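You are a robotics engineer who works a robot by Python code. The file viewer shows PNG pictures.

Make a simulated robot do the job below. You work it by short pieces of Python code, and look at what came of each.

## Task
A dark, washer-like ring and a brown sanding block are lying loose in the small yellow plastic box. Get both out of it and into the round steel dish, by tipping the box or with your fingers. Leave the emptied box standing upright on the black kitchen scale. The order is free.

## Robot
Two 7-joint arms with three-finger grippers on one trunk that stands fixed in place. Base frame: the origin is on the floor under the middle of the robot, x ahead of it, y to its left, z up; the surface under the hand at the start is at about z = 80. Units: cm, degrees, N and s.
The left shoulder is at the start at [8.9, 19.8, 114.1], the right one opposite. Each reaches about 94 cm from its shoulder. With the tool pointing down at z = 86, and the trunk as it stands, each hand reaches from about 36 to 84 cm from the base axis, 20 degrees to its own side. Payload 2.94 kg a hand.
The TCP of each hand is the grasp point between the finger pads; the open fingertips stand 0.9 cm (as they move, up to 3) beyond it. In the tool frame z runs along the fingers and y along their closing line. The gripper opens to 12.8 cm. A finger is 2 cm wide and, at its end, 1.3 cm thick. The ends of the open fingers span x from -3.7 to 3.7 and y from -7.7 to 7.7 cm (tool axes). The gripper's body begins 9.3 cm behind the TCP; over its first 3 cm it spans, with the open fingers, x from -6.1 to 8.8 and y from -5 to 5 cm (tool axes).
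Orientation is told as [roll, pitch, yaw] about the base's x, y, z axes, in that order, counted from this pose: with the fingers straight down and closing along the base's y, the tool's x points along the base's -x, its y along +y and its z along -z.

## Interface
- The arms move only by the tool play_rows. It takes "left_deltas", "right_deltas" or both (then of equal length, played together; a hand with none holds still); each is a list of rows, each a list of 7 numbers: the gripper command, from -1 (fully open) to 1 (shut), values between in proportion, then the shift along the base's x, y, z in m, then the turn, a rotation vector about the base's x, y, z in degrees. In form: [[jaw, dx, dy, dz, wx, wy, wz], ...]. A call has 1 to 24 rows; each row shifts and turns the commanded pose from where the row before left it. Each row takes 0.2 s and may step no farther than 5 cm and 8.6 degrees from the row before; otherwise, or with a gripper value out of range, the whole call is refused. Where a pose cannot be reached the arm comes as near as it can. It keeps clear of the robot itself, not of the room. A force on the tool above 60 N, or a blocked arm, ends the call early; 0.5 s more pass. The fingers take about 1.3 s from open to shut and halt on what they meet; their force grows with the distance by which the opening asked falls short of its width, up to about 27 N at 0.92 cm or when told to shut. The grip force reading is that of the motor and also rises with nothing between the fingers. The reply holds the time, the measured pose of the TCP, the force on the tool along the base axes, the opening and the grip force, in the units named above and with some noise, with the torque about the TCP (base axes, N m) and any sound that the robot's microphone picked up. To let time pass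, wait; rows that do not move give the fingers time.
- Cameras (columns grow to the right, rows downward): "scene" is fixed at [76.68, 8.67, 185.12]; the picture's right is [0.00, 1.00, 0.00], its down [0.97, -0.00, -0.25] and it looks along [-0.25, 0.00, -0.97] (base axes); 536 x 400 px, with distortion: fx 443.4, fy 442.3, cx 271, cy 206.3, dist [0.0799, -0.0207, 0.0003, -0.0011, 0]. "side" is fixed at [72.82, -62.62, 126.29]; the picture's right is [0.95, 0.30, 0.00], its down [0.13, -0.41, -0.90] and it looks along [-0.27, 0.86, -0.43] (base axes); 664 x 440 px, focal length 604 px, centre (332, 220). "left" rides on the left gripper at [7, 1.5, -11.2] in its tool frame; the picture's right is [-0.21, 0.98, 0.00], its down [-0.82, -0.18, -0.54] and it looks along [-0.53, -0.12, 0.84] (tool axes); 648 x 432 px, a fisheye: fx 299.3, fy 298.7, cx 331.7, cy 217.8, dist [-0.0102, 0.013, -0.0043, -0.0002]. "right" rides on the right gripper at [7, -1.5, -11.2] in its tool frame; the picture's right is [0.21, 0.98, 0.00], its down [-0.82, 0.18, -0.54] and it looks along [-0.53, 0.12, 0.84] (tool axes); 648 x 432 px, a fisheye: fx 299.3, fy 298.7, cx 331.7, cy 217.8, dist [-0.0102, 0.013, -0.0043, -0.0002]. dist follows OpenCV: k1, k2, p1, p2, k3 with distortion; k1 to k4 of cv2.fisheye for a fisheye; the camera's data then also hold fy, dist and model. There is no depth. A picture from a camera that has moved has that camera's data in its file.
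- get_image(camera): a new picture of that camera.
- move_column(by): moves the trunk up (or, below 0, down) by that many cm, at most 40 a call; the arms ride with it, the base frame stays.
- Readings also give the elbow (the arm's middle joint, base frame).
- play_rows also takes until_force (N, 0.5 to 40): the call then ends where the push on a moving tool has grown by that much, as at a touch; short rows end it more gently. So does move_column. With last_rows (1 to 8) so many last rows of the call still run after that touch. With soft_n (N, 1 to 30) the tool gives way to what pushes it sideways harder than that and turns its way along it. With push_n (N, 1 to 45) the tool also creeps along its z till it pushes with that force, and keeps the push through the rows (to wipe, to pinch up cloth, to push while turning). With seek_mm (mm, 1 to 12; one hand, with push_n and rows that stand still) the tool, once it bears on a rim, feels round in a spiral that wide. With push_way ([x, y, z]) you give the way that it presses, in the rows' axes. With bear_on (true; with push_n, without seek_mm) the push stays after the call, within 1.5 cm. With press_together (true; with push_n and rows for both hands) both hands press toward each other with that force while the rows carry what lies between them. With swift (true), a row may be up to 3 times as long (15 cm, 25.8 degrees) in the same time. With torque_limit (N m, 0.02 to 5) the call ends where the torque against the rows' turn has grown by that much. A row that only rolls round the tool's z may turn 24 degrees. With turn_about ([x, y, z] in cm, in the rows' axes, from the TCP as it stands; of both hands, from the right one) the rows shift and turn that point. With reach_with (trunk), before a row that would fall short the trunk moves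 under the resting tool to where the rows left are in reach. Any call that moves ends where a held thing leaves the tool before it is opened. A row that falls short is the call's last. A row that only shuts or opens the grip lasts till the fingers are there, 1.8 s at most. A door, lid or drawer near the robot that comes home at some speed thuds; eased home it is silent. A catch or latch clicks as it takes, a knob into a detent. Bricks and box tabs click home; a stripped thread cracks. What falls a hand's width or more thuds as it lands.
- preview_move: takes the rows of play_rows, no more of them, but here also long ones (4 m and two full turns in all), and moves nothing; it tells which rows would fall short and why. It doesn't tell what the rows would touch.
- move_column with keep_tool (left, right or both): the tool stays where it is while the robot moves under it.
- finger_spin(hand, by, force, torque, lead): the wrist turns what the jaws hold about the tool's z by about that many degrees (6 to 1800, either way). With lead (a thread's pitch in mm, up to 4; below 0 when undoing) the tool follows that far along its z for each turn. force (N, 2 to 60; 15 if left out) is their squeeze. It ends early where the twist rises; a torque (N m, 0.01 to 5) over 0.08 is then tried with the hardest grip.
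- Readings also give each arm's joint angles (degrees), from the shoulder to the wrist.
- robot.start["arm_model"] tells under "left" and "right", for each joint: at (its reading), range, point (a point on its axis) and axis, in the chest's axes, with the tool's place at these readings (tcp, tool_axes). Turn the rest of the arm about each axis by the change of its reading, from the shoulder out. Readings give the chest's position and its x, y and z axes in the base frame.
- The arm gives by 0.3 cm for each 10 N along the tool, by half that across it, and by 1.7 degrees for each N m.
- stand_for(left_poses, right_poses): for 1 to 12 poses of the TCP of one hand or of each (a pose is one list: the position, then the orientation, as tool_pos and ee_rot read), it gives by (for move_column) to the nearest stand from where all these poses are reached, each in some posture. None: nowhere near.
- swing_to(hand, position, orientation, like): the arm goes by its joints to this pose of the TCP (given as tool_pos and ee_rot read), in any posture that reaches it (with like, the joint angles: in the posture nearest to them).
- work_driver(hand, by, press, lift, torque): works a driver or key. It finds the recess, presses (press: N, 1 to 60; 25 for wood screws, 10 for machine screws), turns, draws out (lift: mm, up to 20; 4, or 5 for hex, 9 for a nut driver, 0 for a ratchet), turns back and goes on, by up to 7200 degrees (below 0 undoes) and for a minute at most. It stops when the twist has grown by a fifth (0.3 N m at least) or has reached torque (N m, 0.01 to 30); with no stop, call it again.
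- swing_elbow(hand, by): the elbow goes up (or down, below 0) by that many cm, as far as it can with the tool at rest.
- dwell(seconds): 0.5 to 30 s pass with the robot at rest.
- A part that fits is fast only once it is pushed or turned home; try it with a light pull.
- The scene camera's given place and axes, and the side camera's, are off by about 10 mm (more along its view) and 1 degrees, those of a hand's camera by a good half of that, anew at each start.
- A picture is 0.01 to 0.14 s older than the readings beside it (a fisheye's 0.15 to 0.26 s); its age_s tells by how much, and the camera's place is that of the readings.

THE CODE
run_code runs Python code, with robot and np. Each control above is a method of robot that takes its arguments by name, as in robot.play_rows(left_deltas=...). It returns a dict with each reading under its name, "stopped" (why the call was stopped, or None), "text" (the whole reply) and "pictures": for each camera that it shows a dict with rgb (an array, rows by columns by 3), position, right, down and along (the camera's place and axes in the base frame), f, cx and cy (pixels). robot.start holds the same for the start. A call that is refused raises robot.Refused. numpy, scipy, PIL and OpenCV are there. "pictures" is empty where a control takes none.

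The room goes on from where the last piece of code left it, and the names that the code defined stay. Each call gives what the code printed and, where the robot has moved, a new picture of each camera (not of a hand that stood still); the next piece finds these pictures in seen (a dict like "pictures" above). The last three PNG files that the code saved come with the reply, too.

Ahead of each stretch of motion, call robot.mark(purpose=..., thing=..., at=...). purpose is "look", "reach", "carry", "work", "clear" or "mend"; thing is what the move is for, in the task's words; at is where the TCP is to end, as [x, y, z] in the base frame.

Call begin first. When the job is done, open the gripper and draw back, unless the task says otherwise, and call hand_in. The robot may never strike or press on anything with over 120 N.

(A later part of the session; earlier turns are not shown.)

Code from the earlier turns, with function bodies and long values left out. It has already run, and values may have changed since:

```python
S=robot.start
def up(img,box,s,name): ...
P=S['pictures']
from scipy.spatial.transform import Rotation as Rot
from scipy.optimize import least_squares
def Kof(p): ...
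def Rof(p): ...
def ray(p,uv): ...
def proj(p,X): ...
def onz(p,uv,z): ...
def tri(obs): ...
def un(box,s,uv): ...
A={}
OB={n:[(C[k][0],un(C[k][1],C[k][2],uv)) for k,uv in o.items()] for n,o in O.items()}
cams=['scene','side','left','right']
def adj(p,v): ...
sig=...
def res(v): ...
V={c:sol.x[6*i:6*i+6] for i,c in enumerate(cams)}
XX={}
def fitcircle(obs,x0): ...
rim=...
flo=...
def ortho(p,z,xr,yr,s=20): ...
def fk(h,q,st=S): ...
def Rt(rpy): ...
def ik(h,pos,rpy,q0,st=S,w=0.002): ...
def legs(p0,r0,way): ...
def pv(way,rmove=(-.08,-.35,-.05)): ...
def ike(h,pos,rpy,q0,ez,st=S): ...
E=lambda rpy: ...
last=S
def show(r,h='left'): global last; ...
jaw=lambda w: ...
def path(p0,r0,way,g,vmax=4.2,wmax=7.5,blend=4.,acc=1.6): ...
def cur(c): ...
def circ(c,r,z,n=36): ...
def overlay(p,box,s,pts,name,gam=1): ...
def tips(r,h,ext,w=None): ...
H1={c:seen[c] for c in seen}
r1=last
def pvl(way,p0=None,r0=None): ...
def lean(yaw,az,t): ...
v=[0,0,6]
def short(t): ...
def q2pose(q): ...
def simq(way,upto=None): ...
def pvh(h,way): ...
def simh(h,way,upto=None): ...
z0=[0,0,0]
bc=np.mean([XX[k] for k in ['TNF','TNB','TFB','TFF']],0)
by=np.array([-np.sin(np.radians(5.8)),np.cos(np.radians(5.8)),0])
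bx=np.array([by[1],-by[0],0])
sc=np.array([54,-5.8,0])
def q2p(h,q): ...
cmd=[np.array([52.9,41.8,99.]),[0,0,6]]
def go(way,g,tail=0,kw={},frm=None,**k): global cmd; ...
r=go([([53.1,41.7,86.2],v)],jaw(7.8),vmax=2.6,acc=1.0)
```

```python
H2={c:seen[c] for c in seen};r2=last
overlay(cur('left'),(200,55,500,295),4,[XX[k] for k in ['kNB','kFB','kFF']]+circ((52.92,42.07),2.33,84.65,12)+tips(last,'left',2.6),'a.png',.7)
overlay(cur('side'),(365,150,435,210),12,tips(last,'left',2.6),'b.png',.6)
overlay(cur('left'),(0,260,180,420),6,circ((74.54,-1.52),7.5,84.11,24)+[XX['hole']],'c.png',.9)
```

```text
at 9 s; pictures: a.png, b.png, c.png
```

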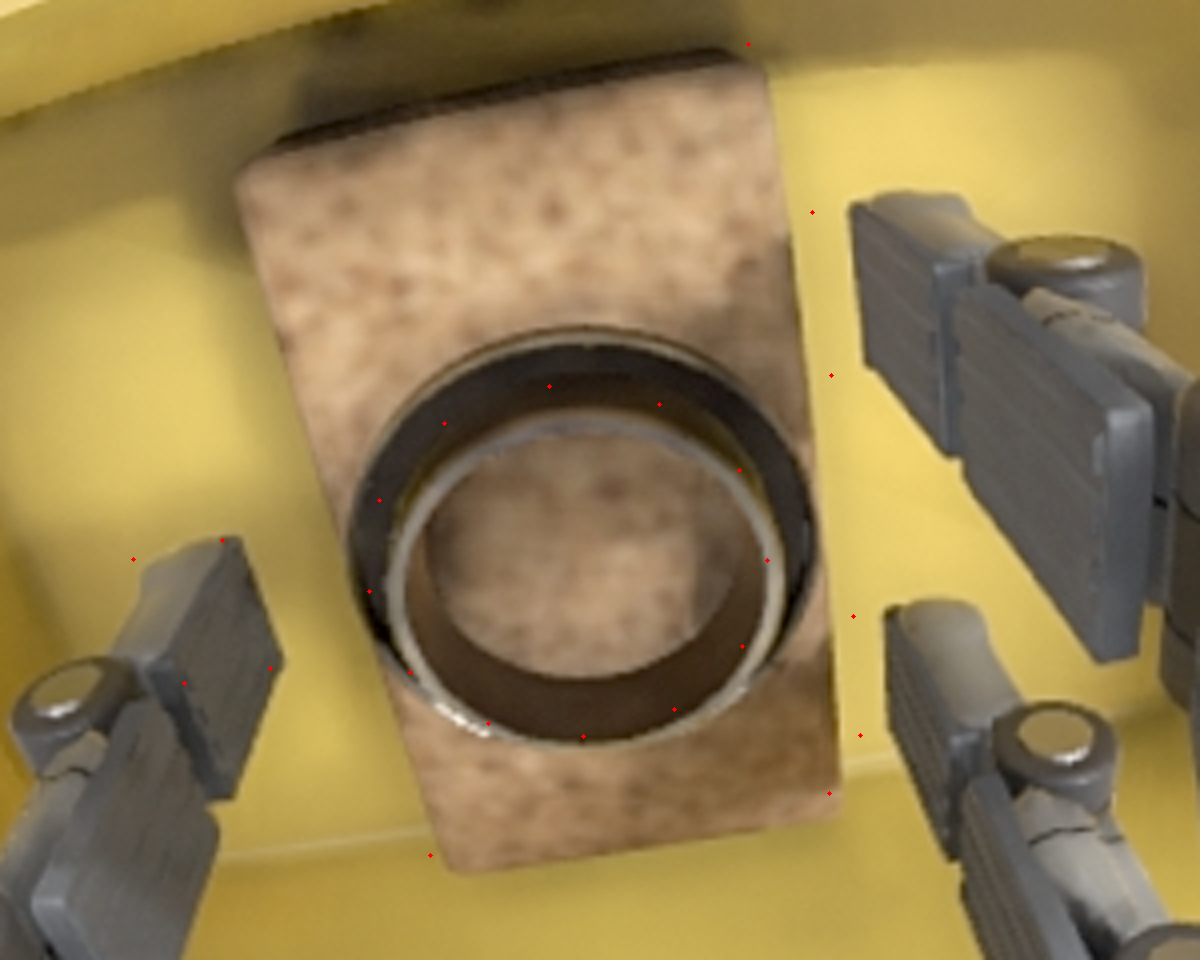

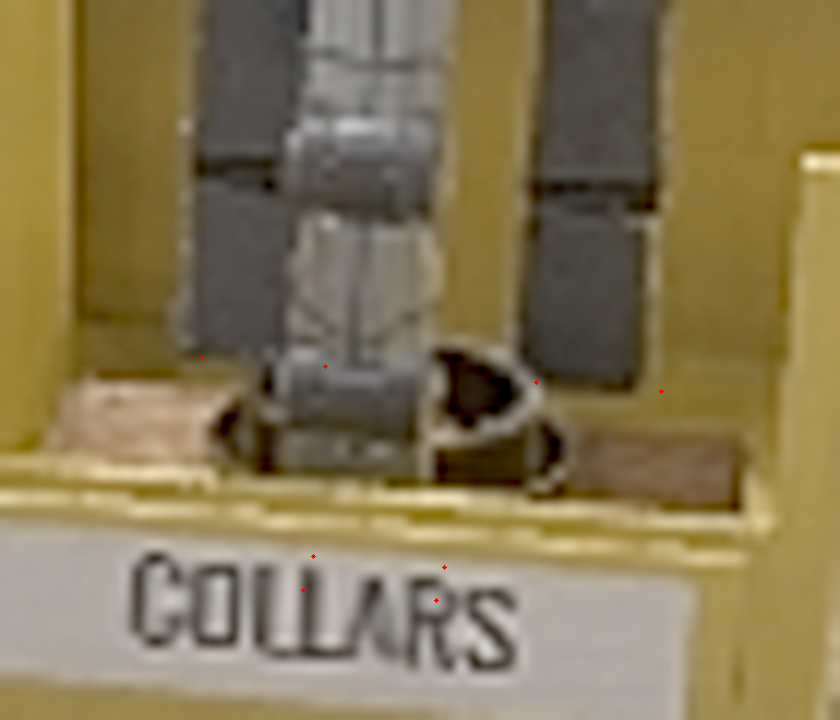

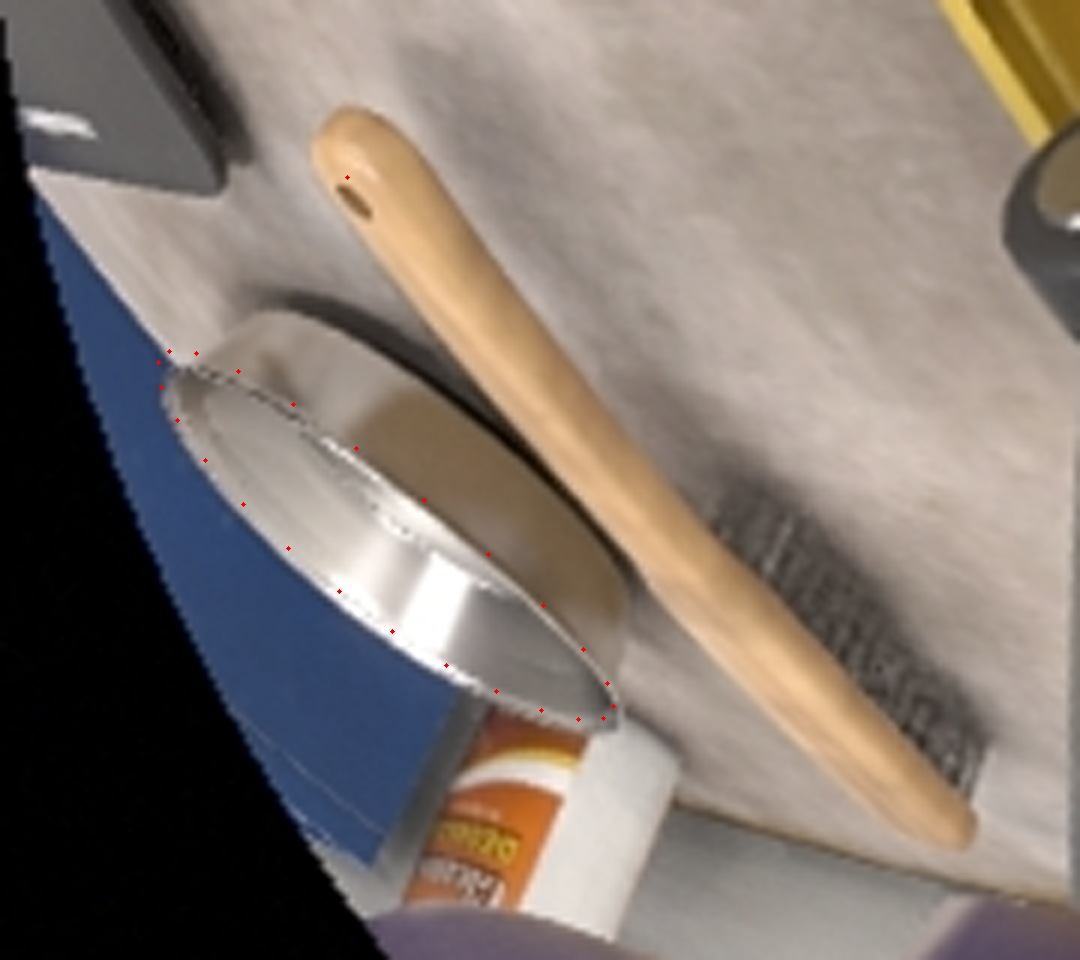

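```python
VW={c:(c,A[c]) for c in cams};VW['L1']=('left',H1['left']);VW['L2']=('left',H2['left'])
OB2={n:list(o) for n,o in OB.items()}
def add(view,box,s,d):
    for n,uv in d.items(): OB2.setdefault(n,[]).append((view,un(box,s,uv)))
add('L1',(160,15),3,dict(TNF=(27,238),TNB=(1121,49),TFB=(1093,632),TFF=(243,768),lipN=(35,281),lipF=(230,741),kNB=(608,141),kNF=(402,183),kFB=(662,477),kFF=(477,505),ring=(539,349),inFB=(920,440)))
add('L1',(280,50),7,dict(sp1=(386,217),sp2=(441,484)))
add('L2',(200,55),4,dict(kNB=(765,63),kNF=(232,178),kFB=(842,815),kFF=(450,877),ring=(586,591),sp1=(553,208),sp2=(610,488)))
add('L2',(0,260),6,dict(hole=(354,201),logo=(58,123)))
add('scene',(350,160),7,dict(kNF=(340,322)))
# finger corners: view, reading, hand, x, side, which opening, pixel
F=[]
for x,sd,uv in [(1,-1,(135,602)),(-1,-1,(182,698)),(3.7,1,(958,282)),(1.7,1,(960,414)),(-1.7,1,(950,607)),(-3.7,1,(943,702))]: F.append(('hand',None,None,x,sd,0,un((160,15),3,uv)))
for x,sd,uv in [(1,-1,(240,537)),(-1,-1,(285,662)),(3.7,1,(848,205)),(1.7,1,(864,368)),(-1.7,1,(884,608)),(-3.7,1,(889,727))]: F.append(('hand',None,None,x,sd,1,un((200,55),4,uv)))
for x,uv in [(3.7,(190,350)),(-1.7,(520,383)),(-3.7,(640,392))]: F.append(('side',[53.15,41.69,86.15],[0,0,6],x,1,1,un((365,150),12,uv)))
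for x,uv in [(3.7,(437,661)),(1.7,(531,672)),(-1.7,(689,694)),(-3.7,(787,706))]: F.append(('side',[53.1,-29.02,110.95],[0,0,0],x,1,0,un((90,0),4,uv)))
for x,uv in [(3.7,(1177,405)),(-1.7,(1293,412)),(-3.7,(1335,416))]: F.append(('side',[52.92,41.8,99.02],[0,0,6],x,1,0,un((90,0),4,uv)))
# nominal hand camera in tool axes
HC=dict(A['left']);HC['position']=np.array([7,1.5,-11.2])
Rn=Rot.from_matrix([Rt(r_['left_ee_rot']).T@Rof(p_) for r_,p_ in [(S,P['left']),(r1,H1['left']),(r2,H2['left'])]]).mean().as_matrix()
HC['right'],HC['down'],HC['along']=Rn.T
names2=list(OB2);mv=['left','L1','L2','right']
def build(v):
    Vc={c:v[6*i:6*i+6] for i,c in enumerate(cams)};W={}
    for k,(c,p) in VW.items():
        W[k]=adj(p,Vc[c])
        if k in mv: i=mv.index(k);W[k]=adj(W[k],v[24+6*i:30+6*i])
    return Vc,W
byv={k:[(i,uv) for i,n in enumerate(names2) for kk,uv in OB2[n] if kk==k] for k in VW}
def res2(v):
    Vc,W=build(v);ext,dy,dx=v[48:51];X=v[51:].reshape(-1,3);r=[]
    for c in cams: r+=list(Vc[c]/sig[c])
    r+=list(v[24:48]/np.tile([.1,.1,.1,.15,.15,.15],4))+[dy/.3,dx/.05]
    for k,l in byv.items(): r+=list(((proj(W[k],X[[i for i,_ in l]])-[u for _,u in l])/0.5).ravel())
    hc=adj(HC,Vc['left'])
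    for vw,pp,rp,x,sd,k,uv in F:
        L=np.array([x+dx,sd*([6.4,3.9][k]+dy),[.9,ext][k]])
        r+=list(((proj(hc,L) if vw=='hand' else proj(W['side'],Rt(rp)@L+pp))[0]-uv)/1.0)
    return np.array(r)
X0=np.array([tri([(adj(VW[k][1],V[VW[k][0]]),uv) for k,uv in OB2[n]])[0] for n in names2])
sol=least_squares(res2,np.r_[np.concatenate([V[c] for c in cams]),np.zeros(24),2.6,0,0,X0.ravel()],loss='soft_l1')
V,W=build(sol.x);print(V,sol.x[24:51],np.sqrt(np.mean(sol.fun**2)))
Q={c:W[c] for c in cams};XX=dict(zip(names2,sol.x[51:].reshape(-1,3)))
for n in names2: print(n,XX[n])
print('rim',fitcircle(rim,[74.5,-1.5,84,7.7]),'floor',fitcircle(flo,[74.5,-1.5,81,6.4]))
```

```text
{'scene': array([-0.97, -0.27, -0.48,  0.8 ,  0.14, -0.89]), 'side': array([ 0.08, -0.52,  0.18, -0.01,  0.27, -0.45]), 'left': array([-0.32, -0.21,  0.71, -0.22, -0.18, -0.81]), 'right': array([-0.07,  0.27, -0.23, -0.35,  0.  ,  0.46])} [ 0.07  0.07  0.01 -0.08 -0.05 -0.1   0.03 -0.01  0.01 -0.02  0.05  0.04 -0.13 -0.07  0.05  0.08 -0.03  0.04 -0.01  0.02 -0.01 -0.05  0.    0.05  2.69  0.08
  0.  ] 0.6209106713283119
TNF [46.81 31.73 92.42]
TNB [44.44 54.66 92.34]
TFB [59.05 56.18 92.43]
TFF [61.37 33.02 92.39]
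lipN [47.78 31.71 92.5 ]
lipF [60.39 32.94 92.41]
BNF [47.15 32.19 79.96]
BFF [61.17 33.45 80.21]
l1 [48.93 31.63 86.01]
l2 [59.32 32.72 85.97]
l3 [59.34 32.74 83.62]
l4 [48.91 31.82 83.56]
kNB [47.4  44.38 83.11]
kFB [58.16 45.43 83.19]
kFF [58.73 39.37 83.23]
ring [53.12 41.87 84.59]
inFB [58.4  55.47 80.8 ]
hole [60.52 13.23 84.04]
dish [74.75 -1.6  81.19]
logo [61.84 -5.97 81.8 ]
d1 [43.05 -3.01 81.84]
d2 [45.51 -2.95 81.9 ]
d3 [45.56 -9.03 81.91]
d4 [43.17 -9.03 81.84]
tare [ 44.3  -11.44  82.08]
tcorner [ 38.81 -17.86  79.84]
cl1 [81.63 36.21 80.11]
cl2 [79.37 51.3  80.05]
cl3 [94.76 52.94 80.2 ]
kNF [48.03 38.4  83.47]
sp1 [48.87 41.89 83.35]
sp2 [52.39 42.25 83.37]
rim (array([74.74, -1.68, 84.25,  7.5 ]), np.float64(0.40261469072607436)) floor (array([74.77, -1.63, 81.47,  6.26]), np.float64(0.25056115119278566))
at 9 s; pictures: none, as the robot has not moved
```

```python
robot.mark(purpose='reach',thing='dark washer-like ring',at=[53.1,41.62,86.6])
r=robot.play_rows(left_deltas=[[jaw(7.0),0,-.0008,.004,0,0,0],[jaw(5.6),0,0,0,0,0,0],[1,0,0,0,0,0,0]]);show(r)
cmd=[np.array([53.1,41.62,86.6]),v]
```

```text
t 10.3 stop None pos [53.15, 41.68, 86.49] rot [0.1, -0.2, 6.0] F [-0.6, -0.5, 0.2] M [0.01, -0.02, 0.03] w 5.2 g 26.5 q [41.7, 68.5, -26.1, 89.5, 69.6, -85.1, 26.8] chest [3.11, 0.07, 127.72] {'left_mean force': [0.17, 0.06, -0.2], 'right_mean force': [0.17, -0.13, -0.58], "left joints allow a turn about the tool's z of": [200.0, -170.0]}
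at 10 s; pictures: scene, left, side
```

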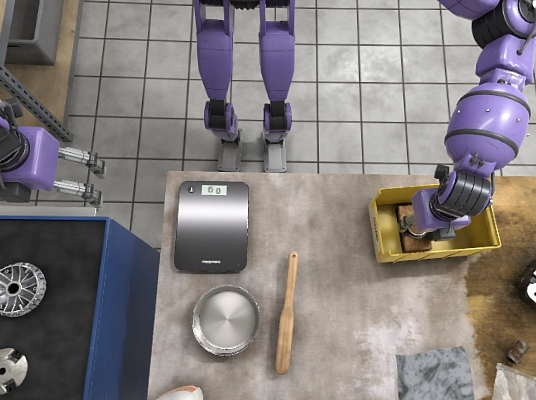

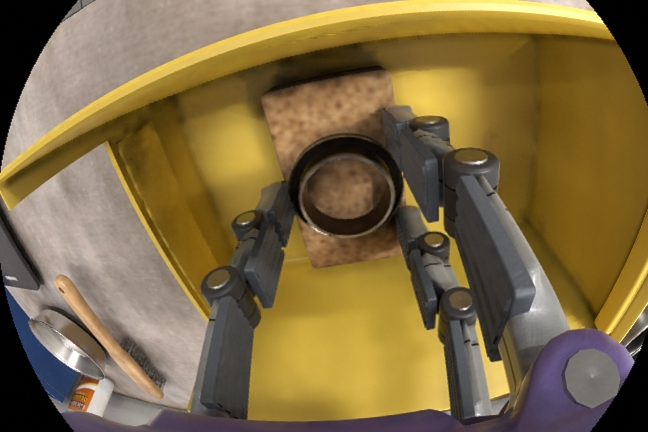

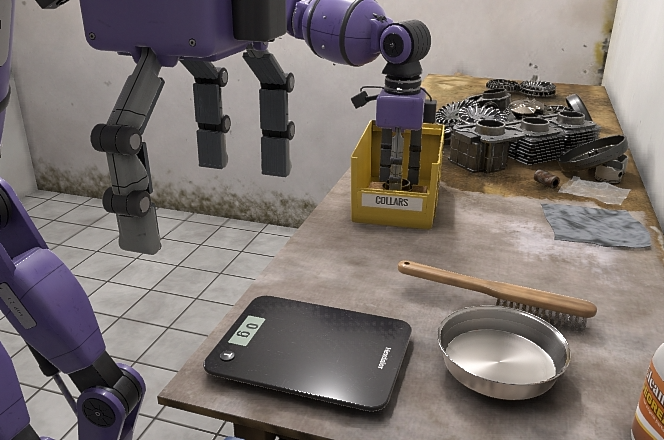

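```python
D=np.array([74.75,-1.63,81.3]);u=np.array([np.cos(np.radians(-22)),np.sin(np.radians(-22)),0])
o=lean(6,-22,15)
tgt=D+2.3*u+[0,0,0.8]-Rt(o)@[0,.28,3.15];print(tgt)
robot.mark(purpose='carry',thing='dark washer-like ring',at=[float(a) for a in tgt])
hov=tgt+[0,0,4.5]-0.3*u
r=go([([53.1,41.62,100.5],v),([68,12,97],lean(6,-22,11)),(hov+[0,0,4]-0.5*u,o),(hov,o)],1,blend=4,vmax=4.0,acc=1.4)
```

```text
[76.15 -2.46 85.18]
20 rows
t 12.5 stop stopped in row 10 (left hand): the held thing left the tool; the commanded pose is now the measured one pos [60.5, 27.14, 98.81] rot [-2.3, -4.7, 6.3] F [0.8, 0.3, 0.0] M [0.06, 0.06, 0.02] w 4.11 g 0.1 q [62.0, 59.9, -28.8, 94.4, 68.8, -98.9, 42.3] chest [3.17, -0.08, 127.7] {"left joints allow a turn about the tool's z of": [210.0, -140.0], 'heard': 'thud', 'stopped in row 10 (left hand)': 'the held thing left the tool; the commanded pose is now the measured one'}
at 13 s; pictures: scene, left, side
```

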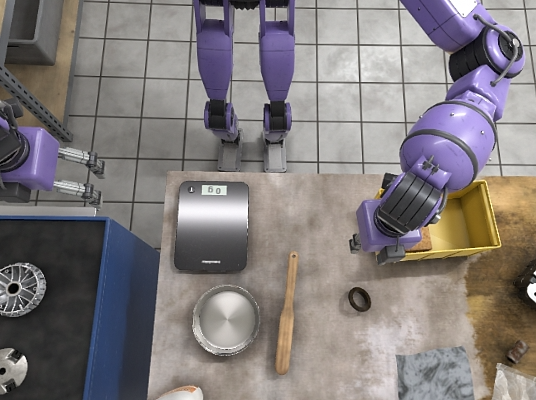

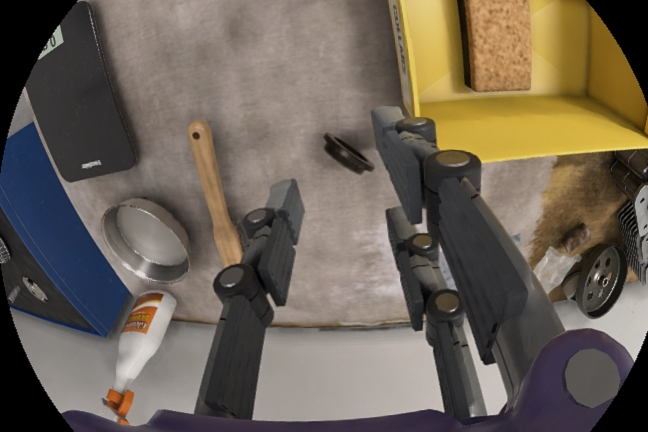

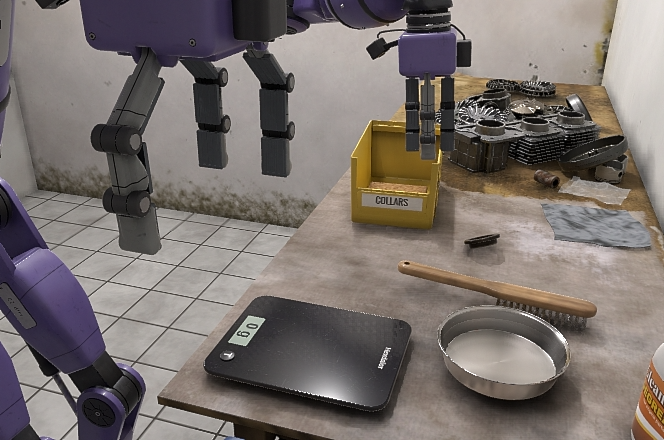

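```python
H3={c:seen[c] for c in seen};r3=last
G1={c:robot.get_image(camera=c)['pictures'][c] for c in ['scene','side','left']}
overlay(adj(G1['left'],V['left']),(250,60,450,260),5,[],'a.png',.7)
overlay(adj(G1['side'],V['side']),(430,200,550,280),8,[],'b.png',.7)
overlay(adj(G1['scene'],V['scene']),(310,170,510,350),5,[XX[k] for k in ['TNF','TNB','TFB','TFF','kFB']],'c.png',.8)
```

```text
at 13 s; pictures: a.png, b.png, c.png
```

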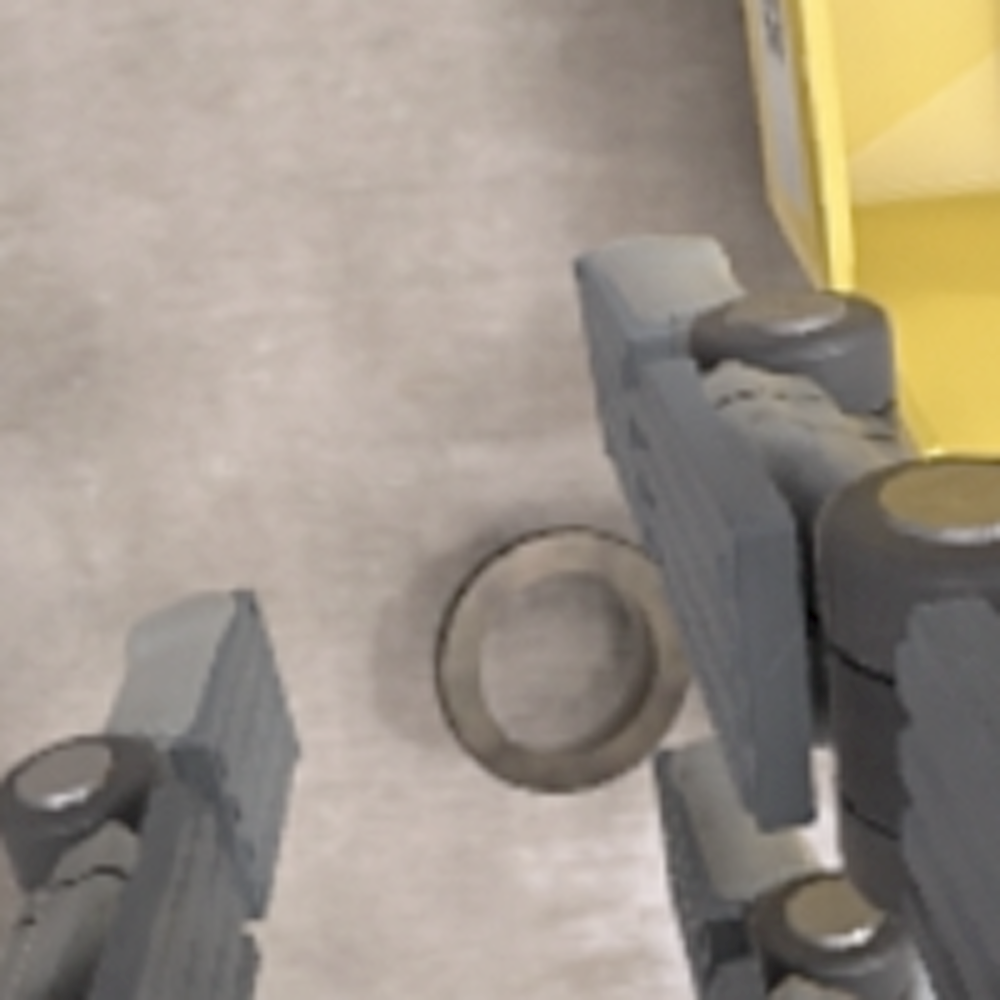

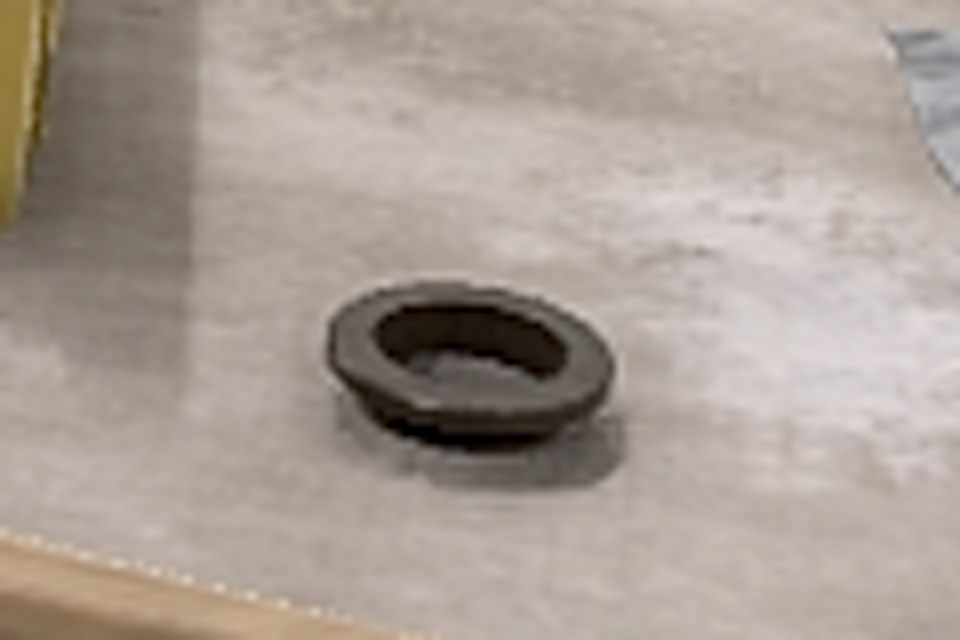

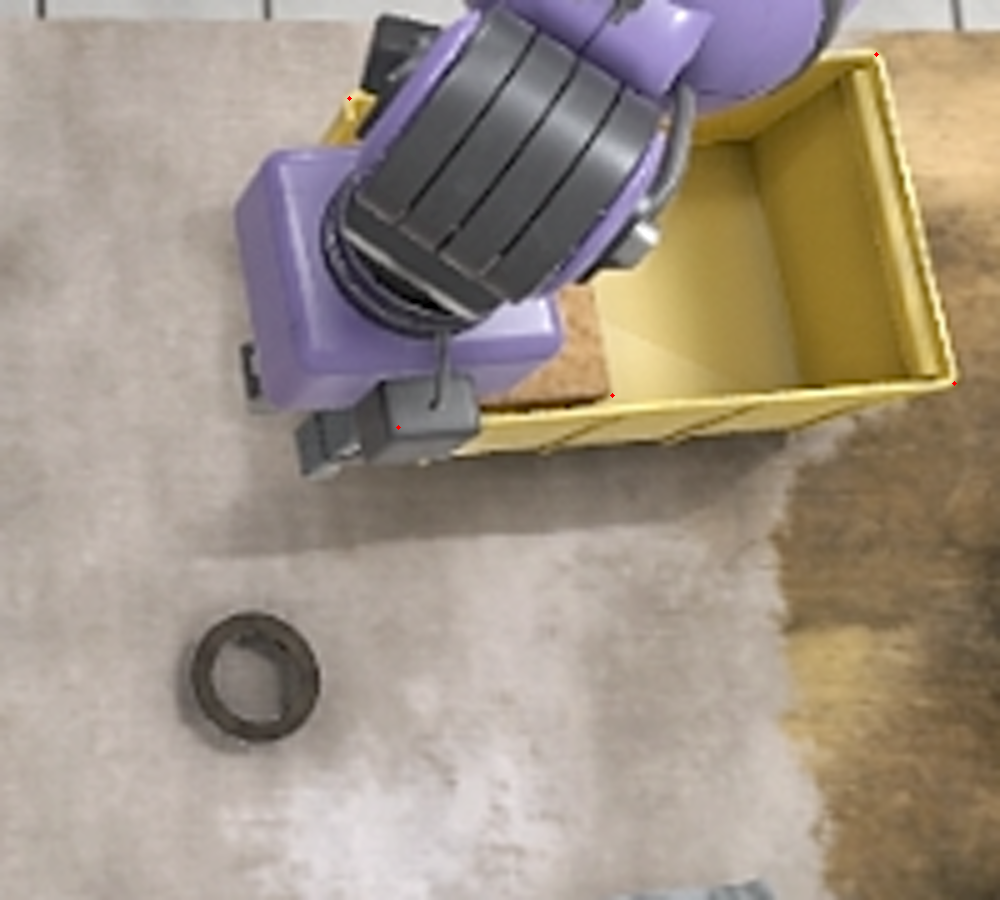

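```python
G2={c:robot.get_image(camera=c)['pictures'][c] for c in ['scene','side','left']}
X,e=tri([(adj(G1['left'],V['left']),un((250,60),5,(567,660))),(Q['side'],un((430,200),8,(472,346))),(Q['scene'],un((310,170),5,(256,677)))]);print(X,e)
RG=X
overlay(adj(G2['left'],V['left']),(250,60,450,260),4,circ(X,2.9,X[2],16),'a.png',.7)
overlay(adj(G2['side'],V['side']),(430,200,550,280),8,circ(X,2.9,X[2],16)+circ(X,2.33,80.05,16),'b.png',.7)
overlay(adj(G2['left'],V['left']),(80,110,260,300),5,circ((74.74,-1.68),7.5,84.25,24)+circ(D,6.26,81.4,24)+[XX['hole'],XX['logo']],'c.png',.9)
```

```text
[71.08 28.81 81.12] [array([1.4, 2.3]), array([-0.8,  0.9]), array([-0.3, -0.5])]
at 13 s; pictures: a.png, b.png, c.png
```

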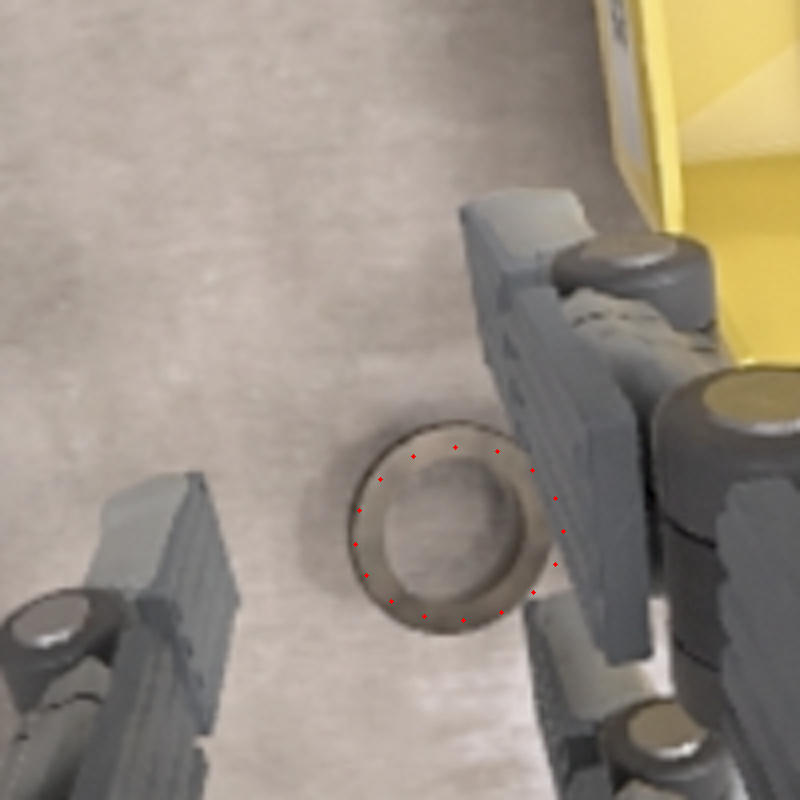

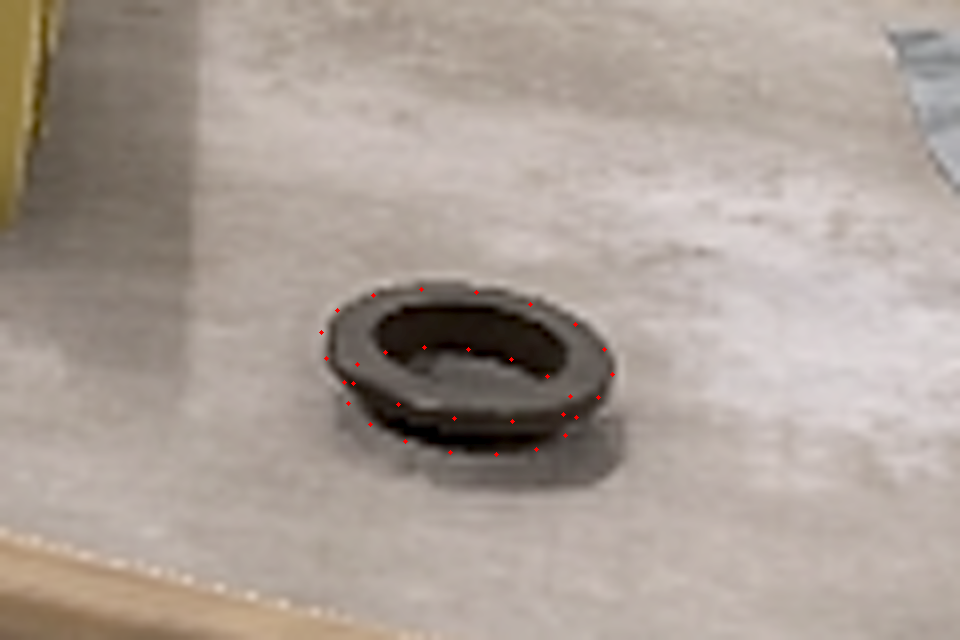

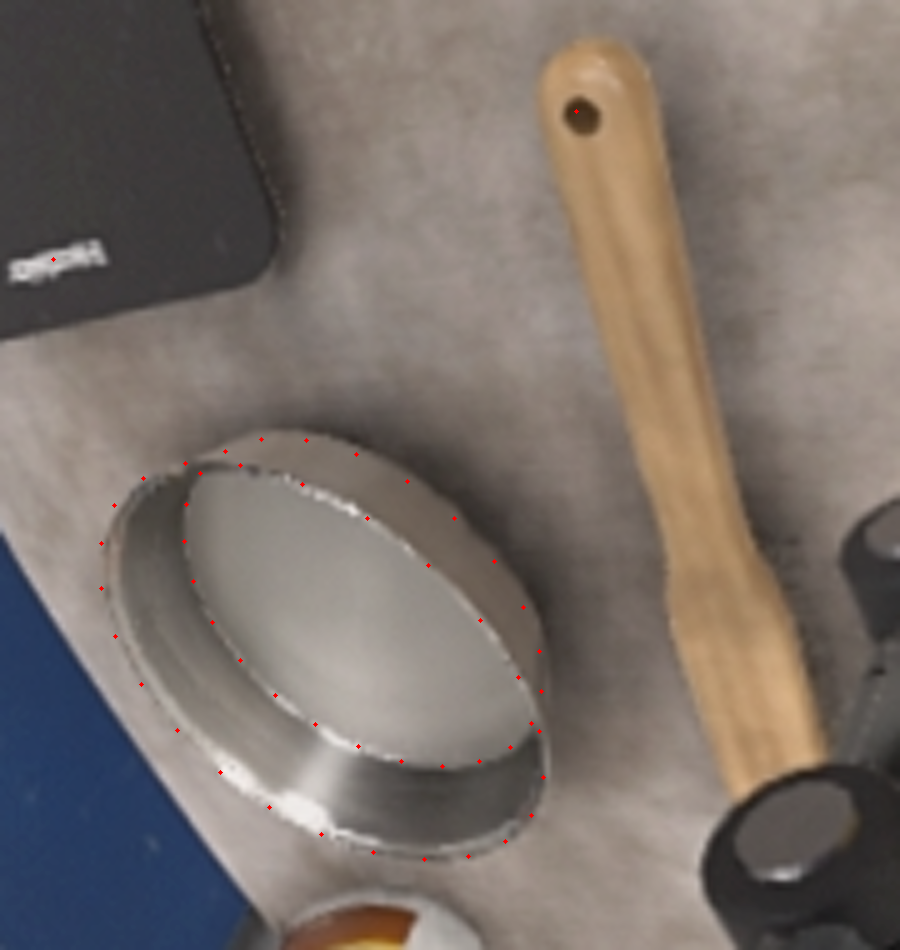

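```python
robot.mark(purpose='mend',thing='dark washer-like ring',at=[71.1,28.5,83.3])
show(robot.dwell(seconds=1.0))
G2={c:robot.get_image(camera=c)['pictures'][c] for c in ['scene','side','left']}
overlay(adj(G2['left'],V['left']),(250,60,450,260),4,circ(X,2.9,X[2],16),'a.png',.7)
overlay(adj(G2['side'],V['side']),(430,200,550,280),8,circ(X,2.9,X[2],16),'b.png',.7)
overlay(adj(G2['scene'],V['scene']),(325,270,395,340),10,circ(X,2.9,X[2],16),'c.png',.7)
```

```text
t 13.8 stop None pos [60.48, 27.3, 98.85] rot [-2.5, -4.7, 6.2] F [0.0, 0.4, 0.1] M [-0.03, 0.05, -0.01] w 0.01 g 0.0 q [61.8, 59.9, -28.6, 94.5, 68.8, -98.8, 42.3] chest [3.11, -0.0, 127.68] {'left_mean force': [-0.14, 0.09, -0.19], 'right_mean force': [0.06, 0.06, 0.16]}
at 15 s; pictures: scene, left, side, a.png, b.png, c.png
```

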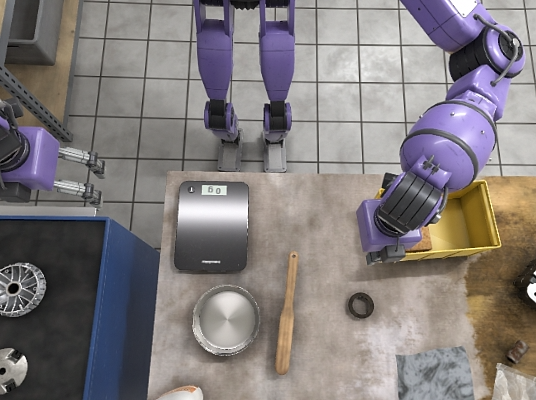

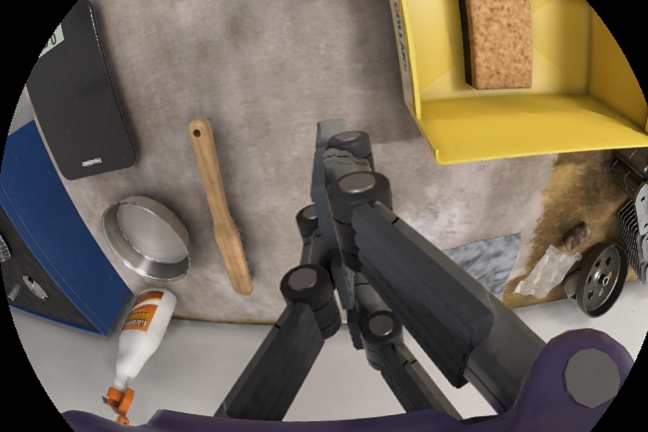

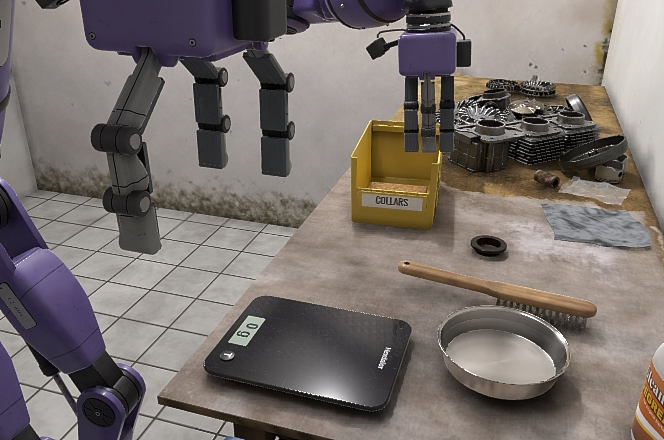

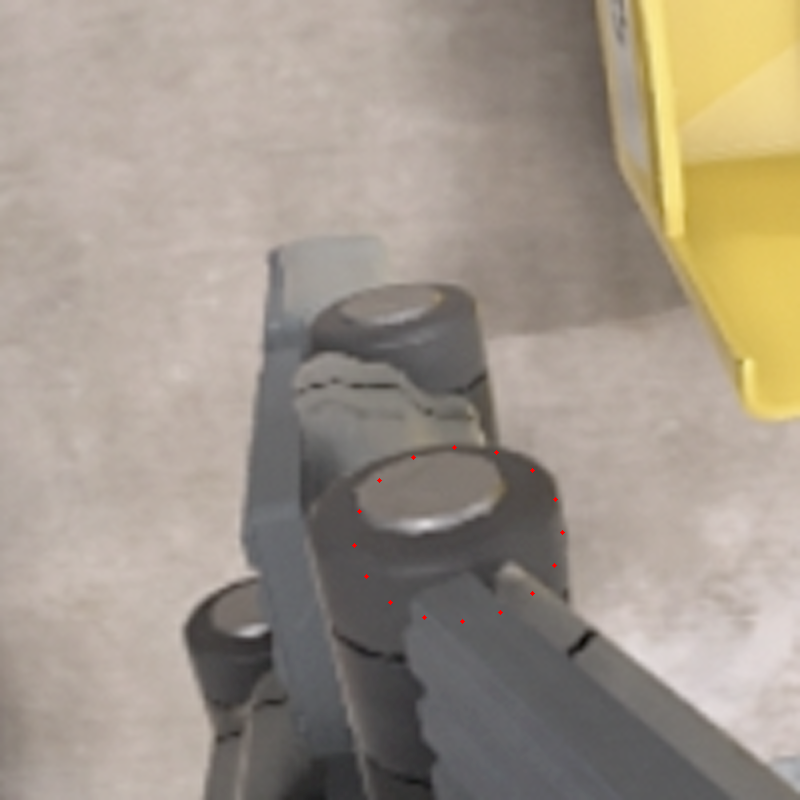

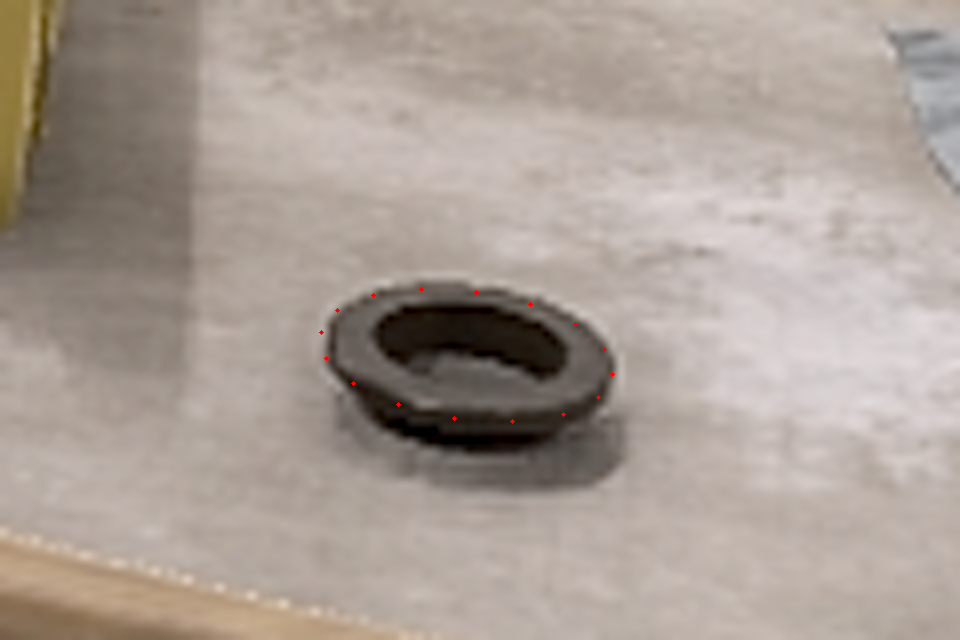

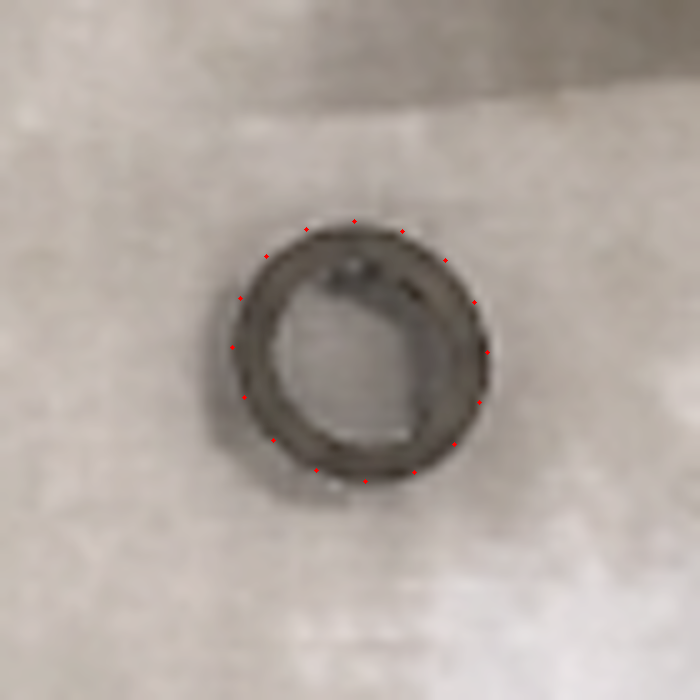

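```python
X,e=tri([(Q['side'],un((430,200),8,(472,346))),(Q['scene'],un((325,270),10,(363,354)))]);print(X,e)
g=np.array([X[0]+.03,X[1]-.27,83.3])
robot.mark(purpose='mend',thing='dark washer-like ring',at=[float(a) for a in g])
cmd=[np.array([60.49,27.22,98.83]),[-2.4,-4.7,6.25]]
r=go([(g+[-.3,0,6],v),(g,v)],jaw(7.8),vmax=2.8,acc=0.9,blend=3)
overlay(cur('left'),(200,55,500,295),4,circ(X,2.9,X[2],16)+tips(last,'left',2.69),'a.png',.7)
overlay(cur('side'),(450,195,530,275),11,tips(last,'left',2.69),'b.png',.6)
```

```text
[71.19 28.86 81.27] [array([0., 0.]), array([-0.,  0.])]
11 rows
t 17.5 stop None pos [71.0, 28.62, 83.43] rot [0.1, 0.1, 5.9] F [-0.5, -1.2, 0.9] M [-0.02, 0.02, -0.03] w 7.8 g 0.0 q [74.4, 38.4, -39.0, 41.5, 58.6, -83.1, 17.0] chest [3.11, 0.01, 127.68] {"left joints allow a turn about the tool's z of": [190.0, -160.0]}
at 18 s; pictures: scene, left, side, a.png, b.png
```

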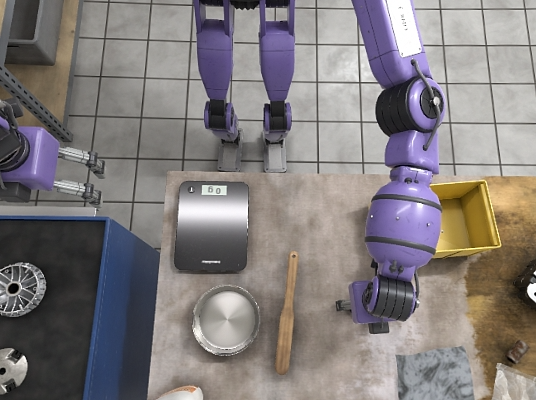

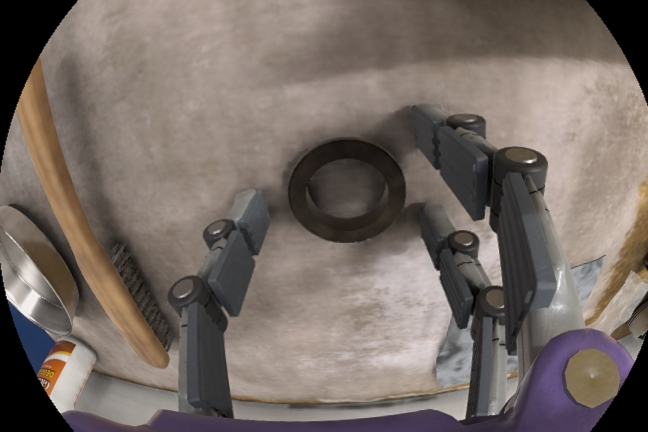

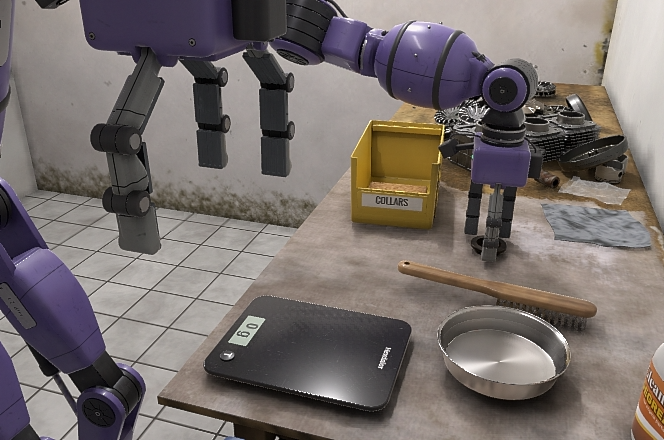

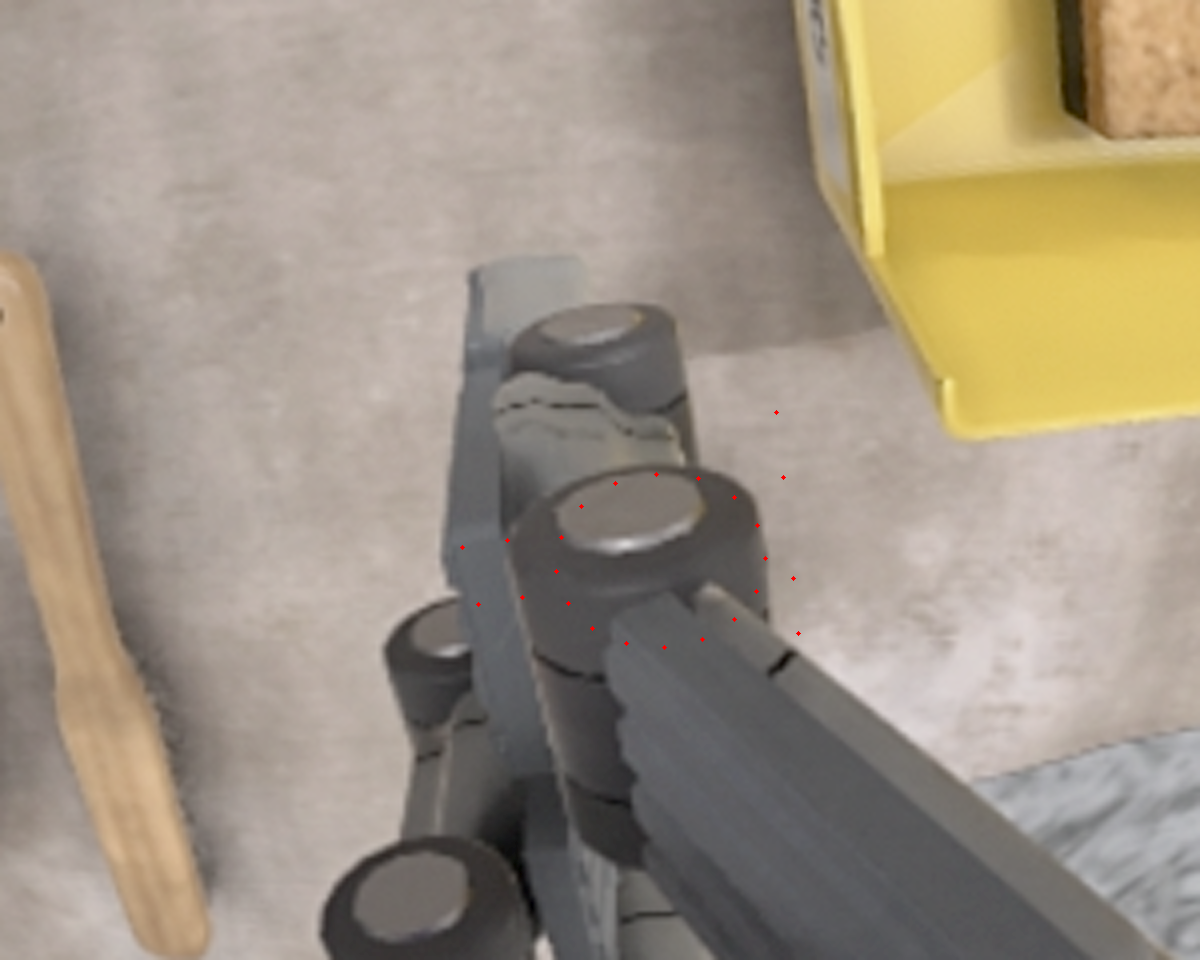

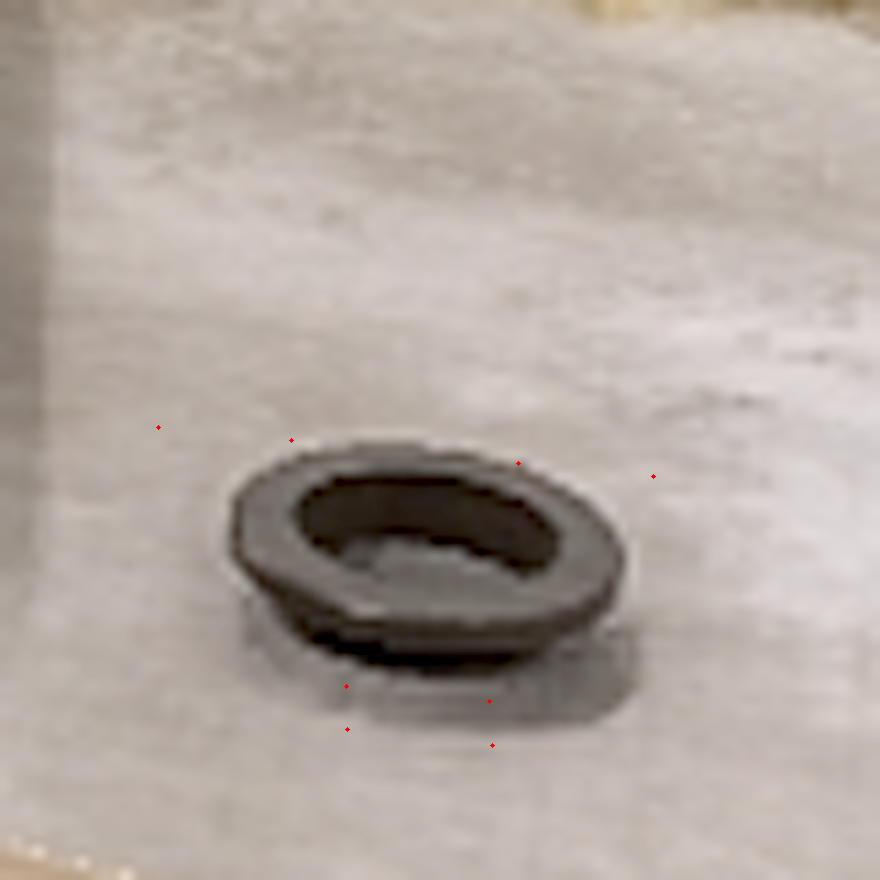

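```python
overlay(cur('left'),(200,55,500,295),4,circ(X,2.9,X[2],16)+tips(last,'left',2.69),'a.png',.7)
overlay(cur('side'),(450,195,530,275),11,tips(last,'left',2.69),'b.png',.6)
```

```text
at 18 s; pictures: a.png, b.png
```

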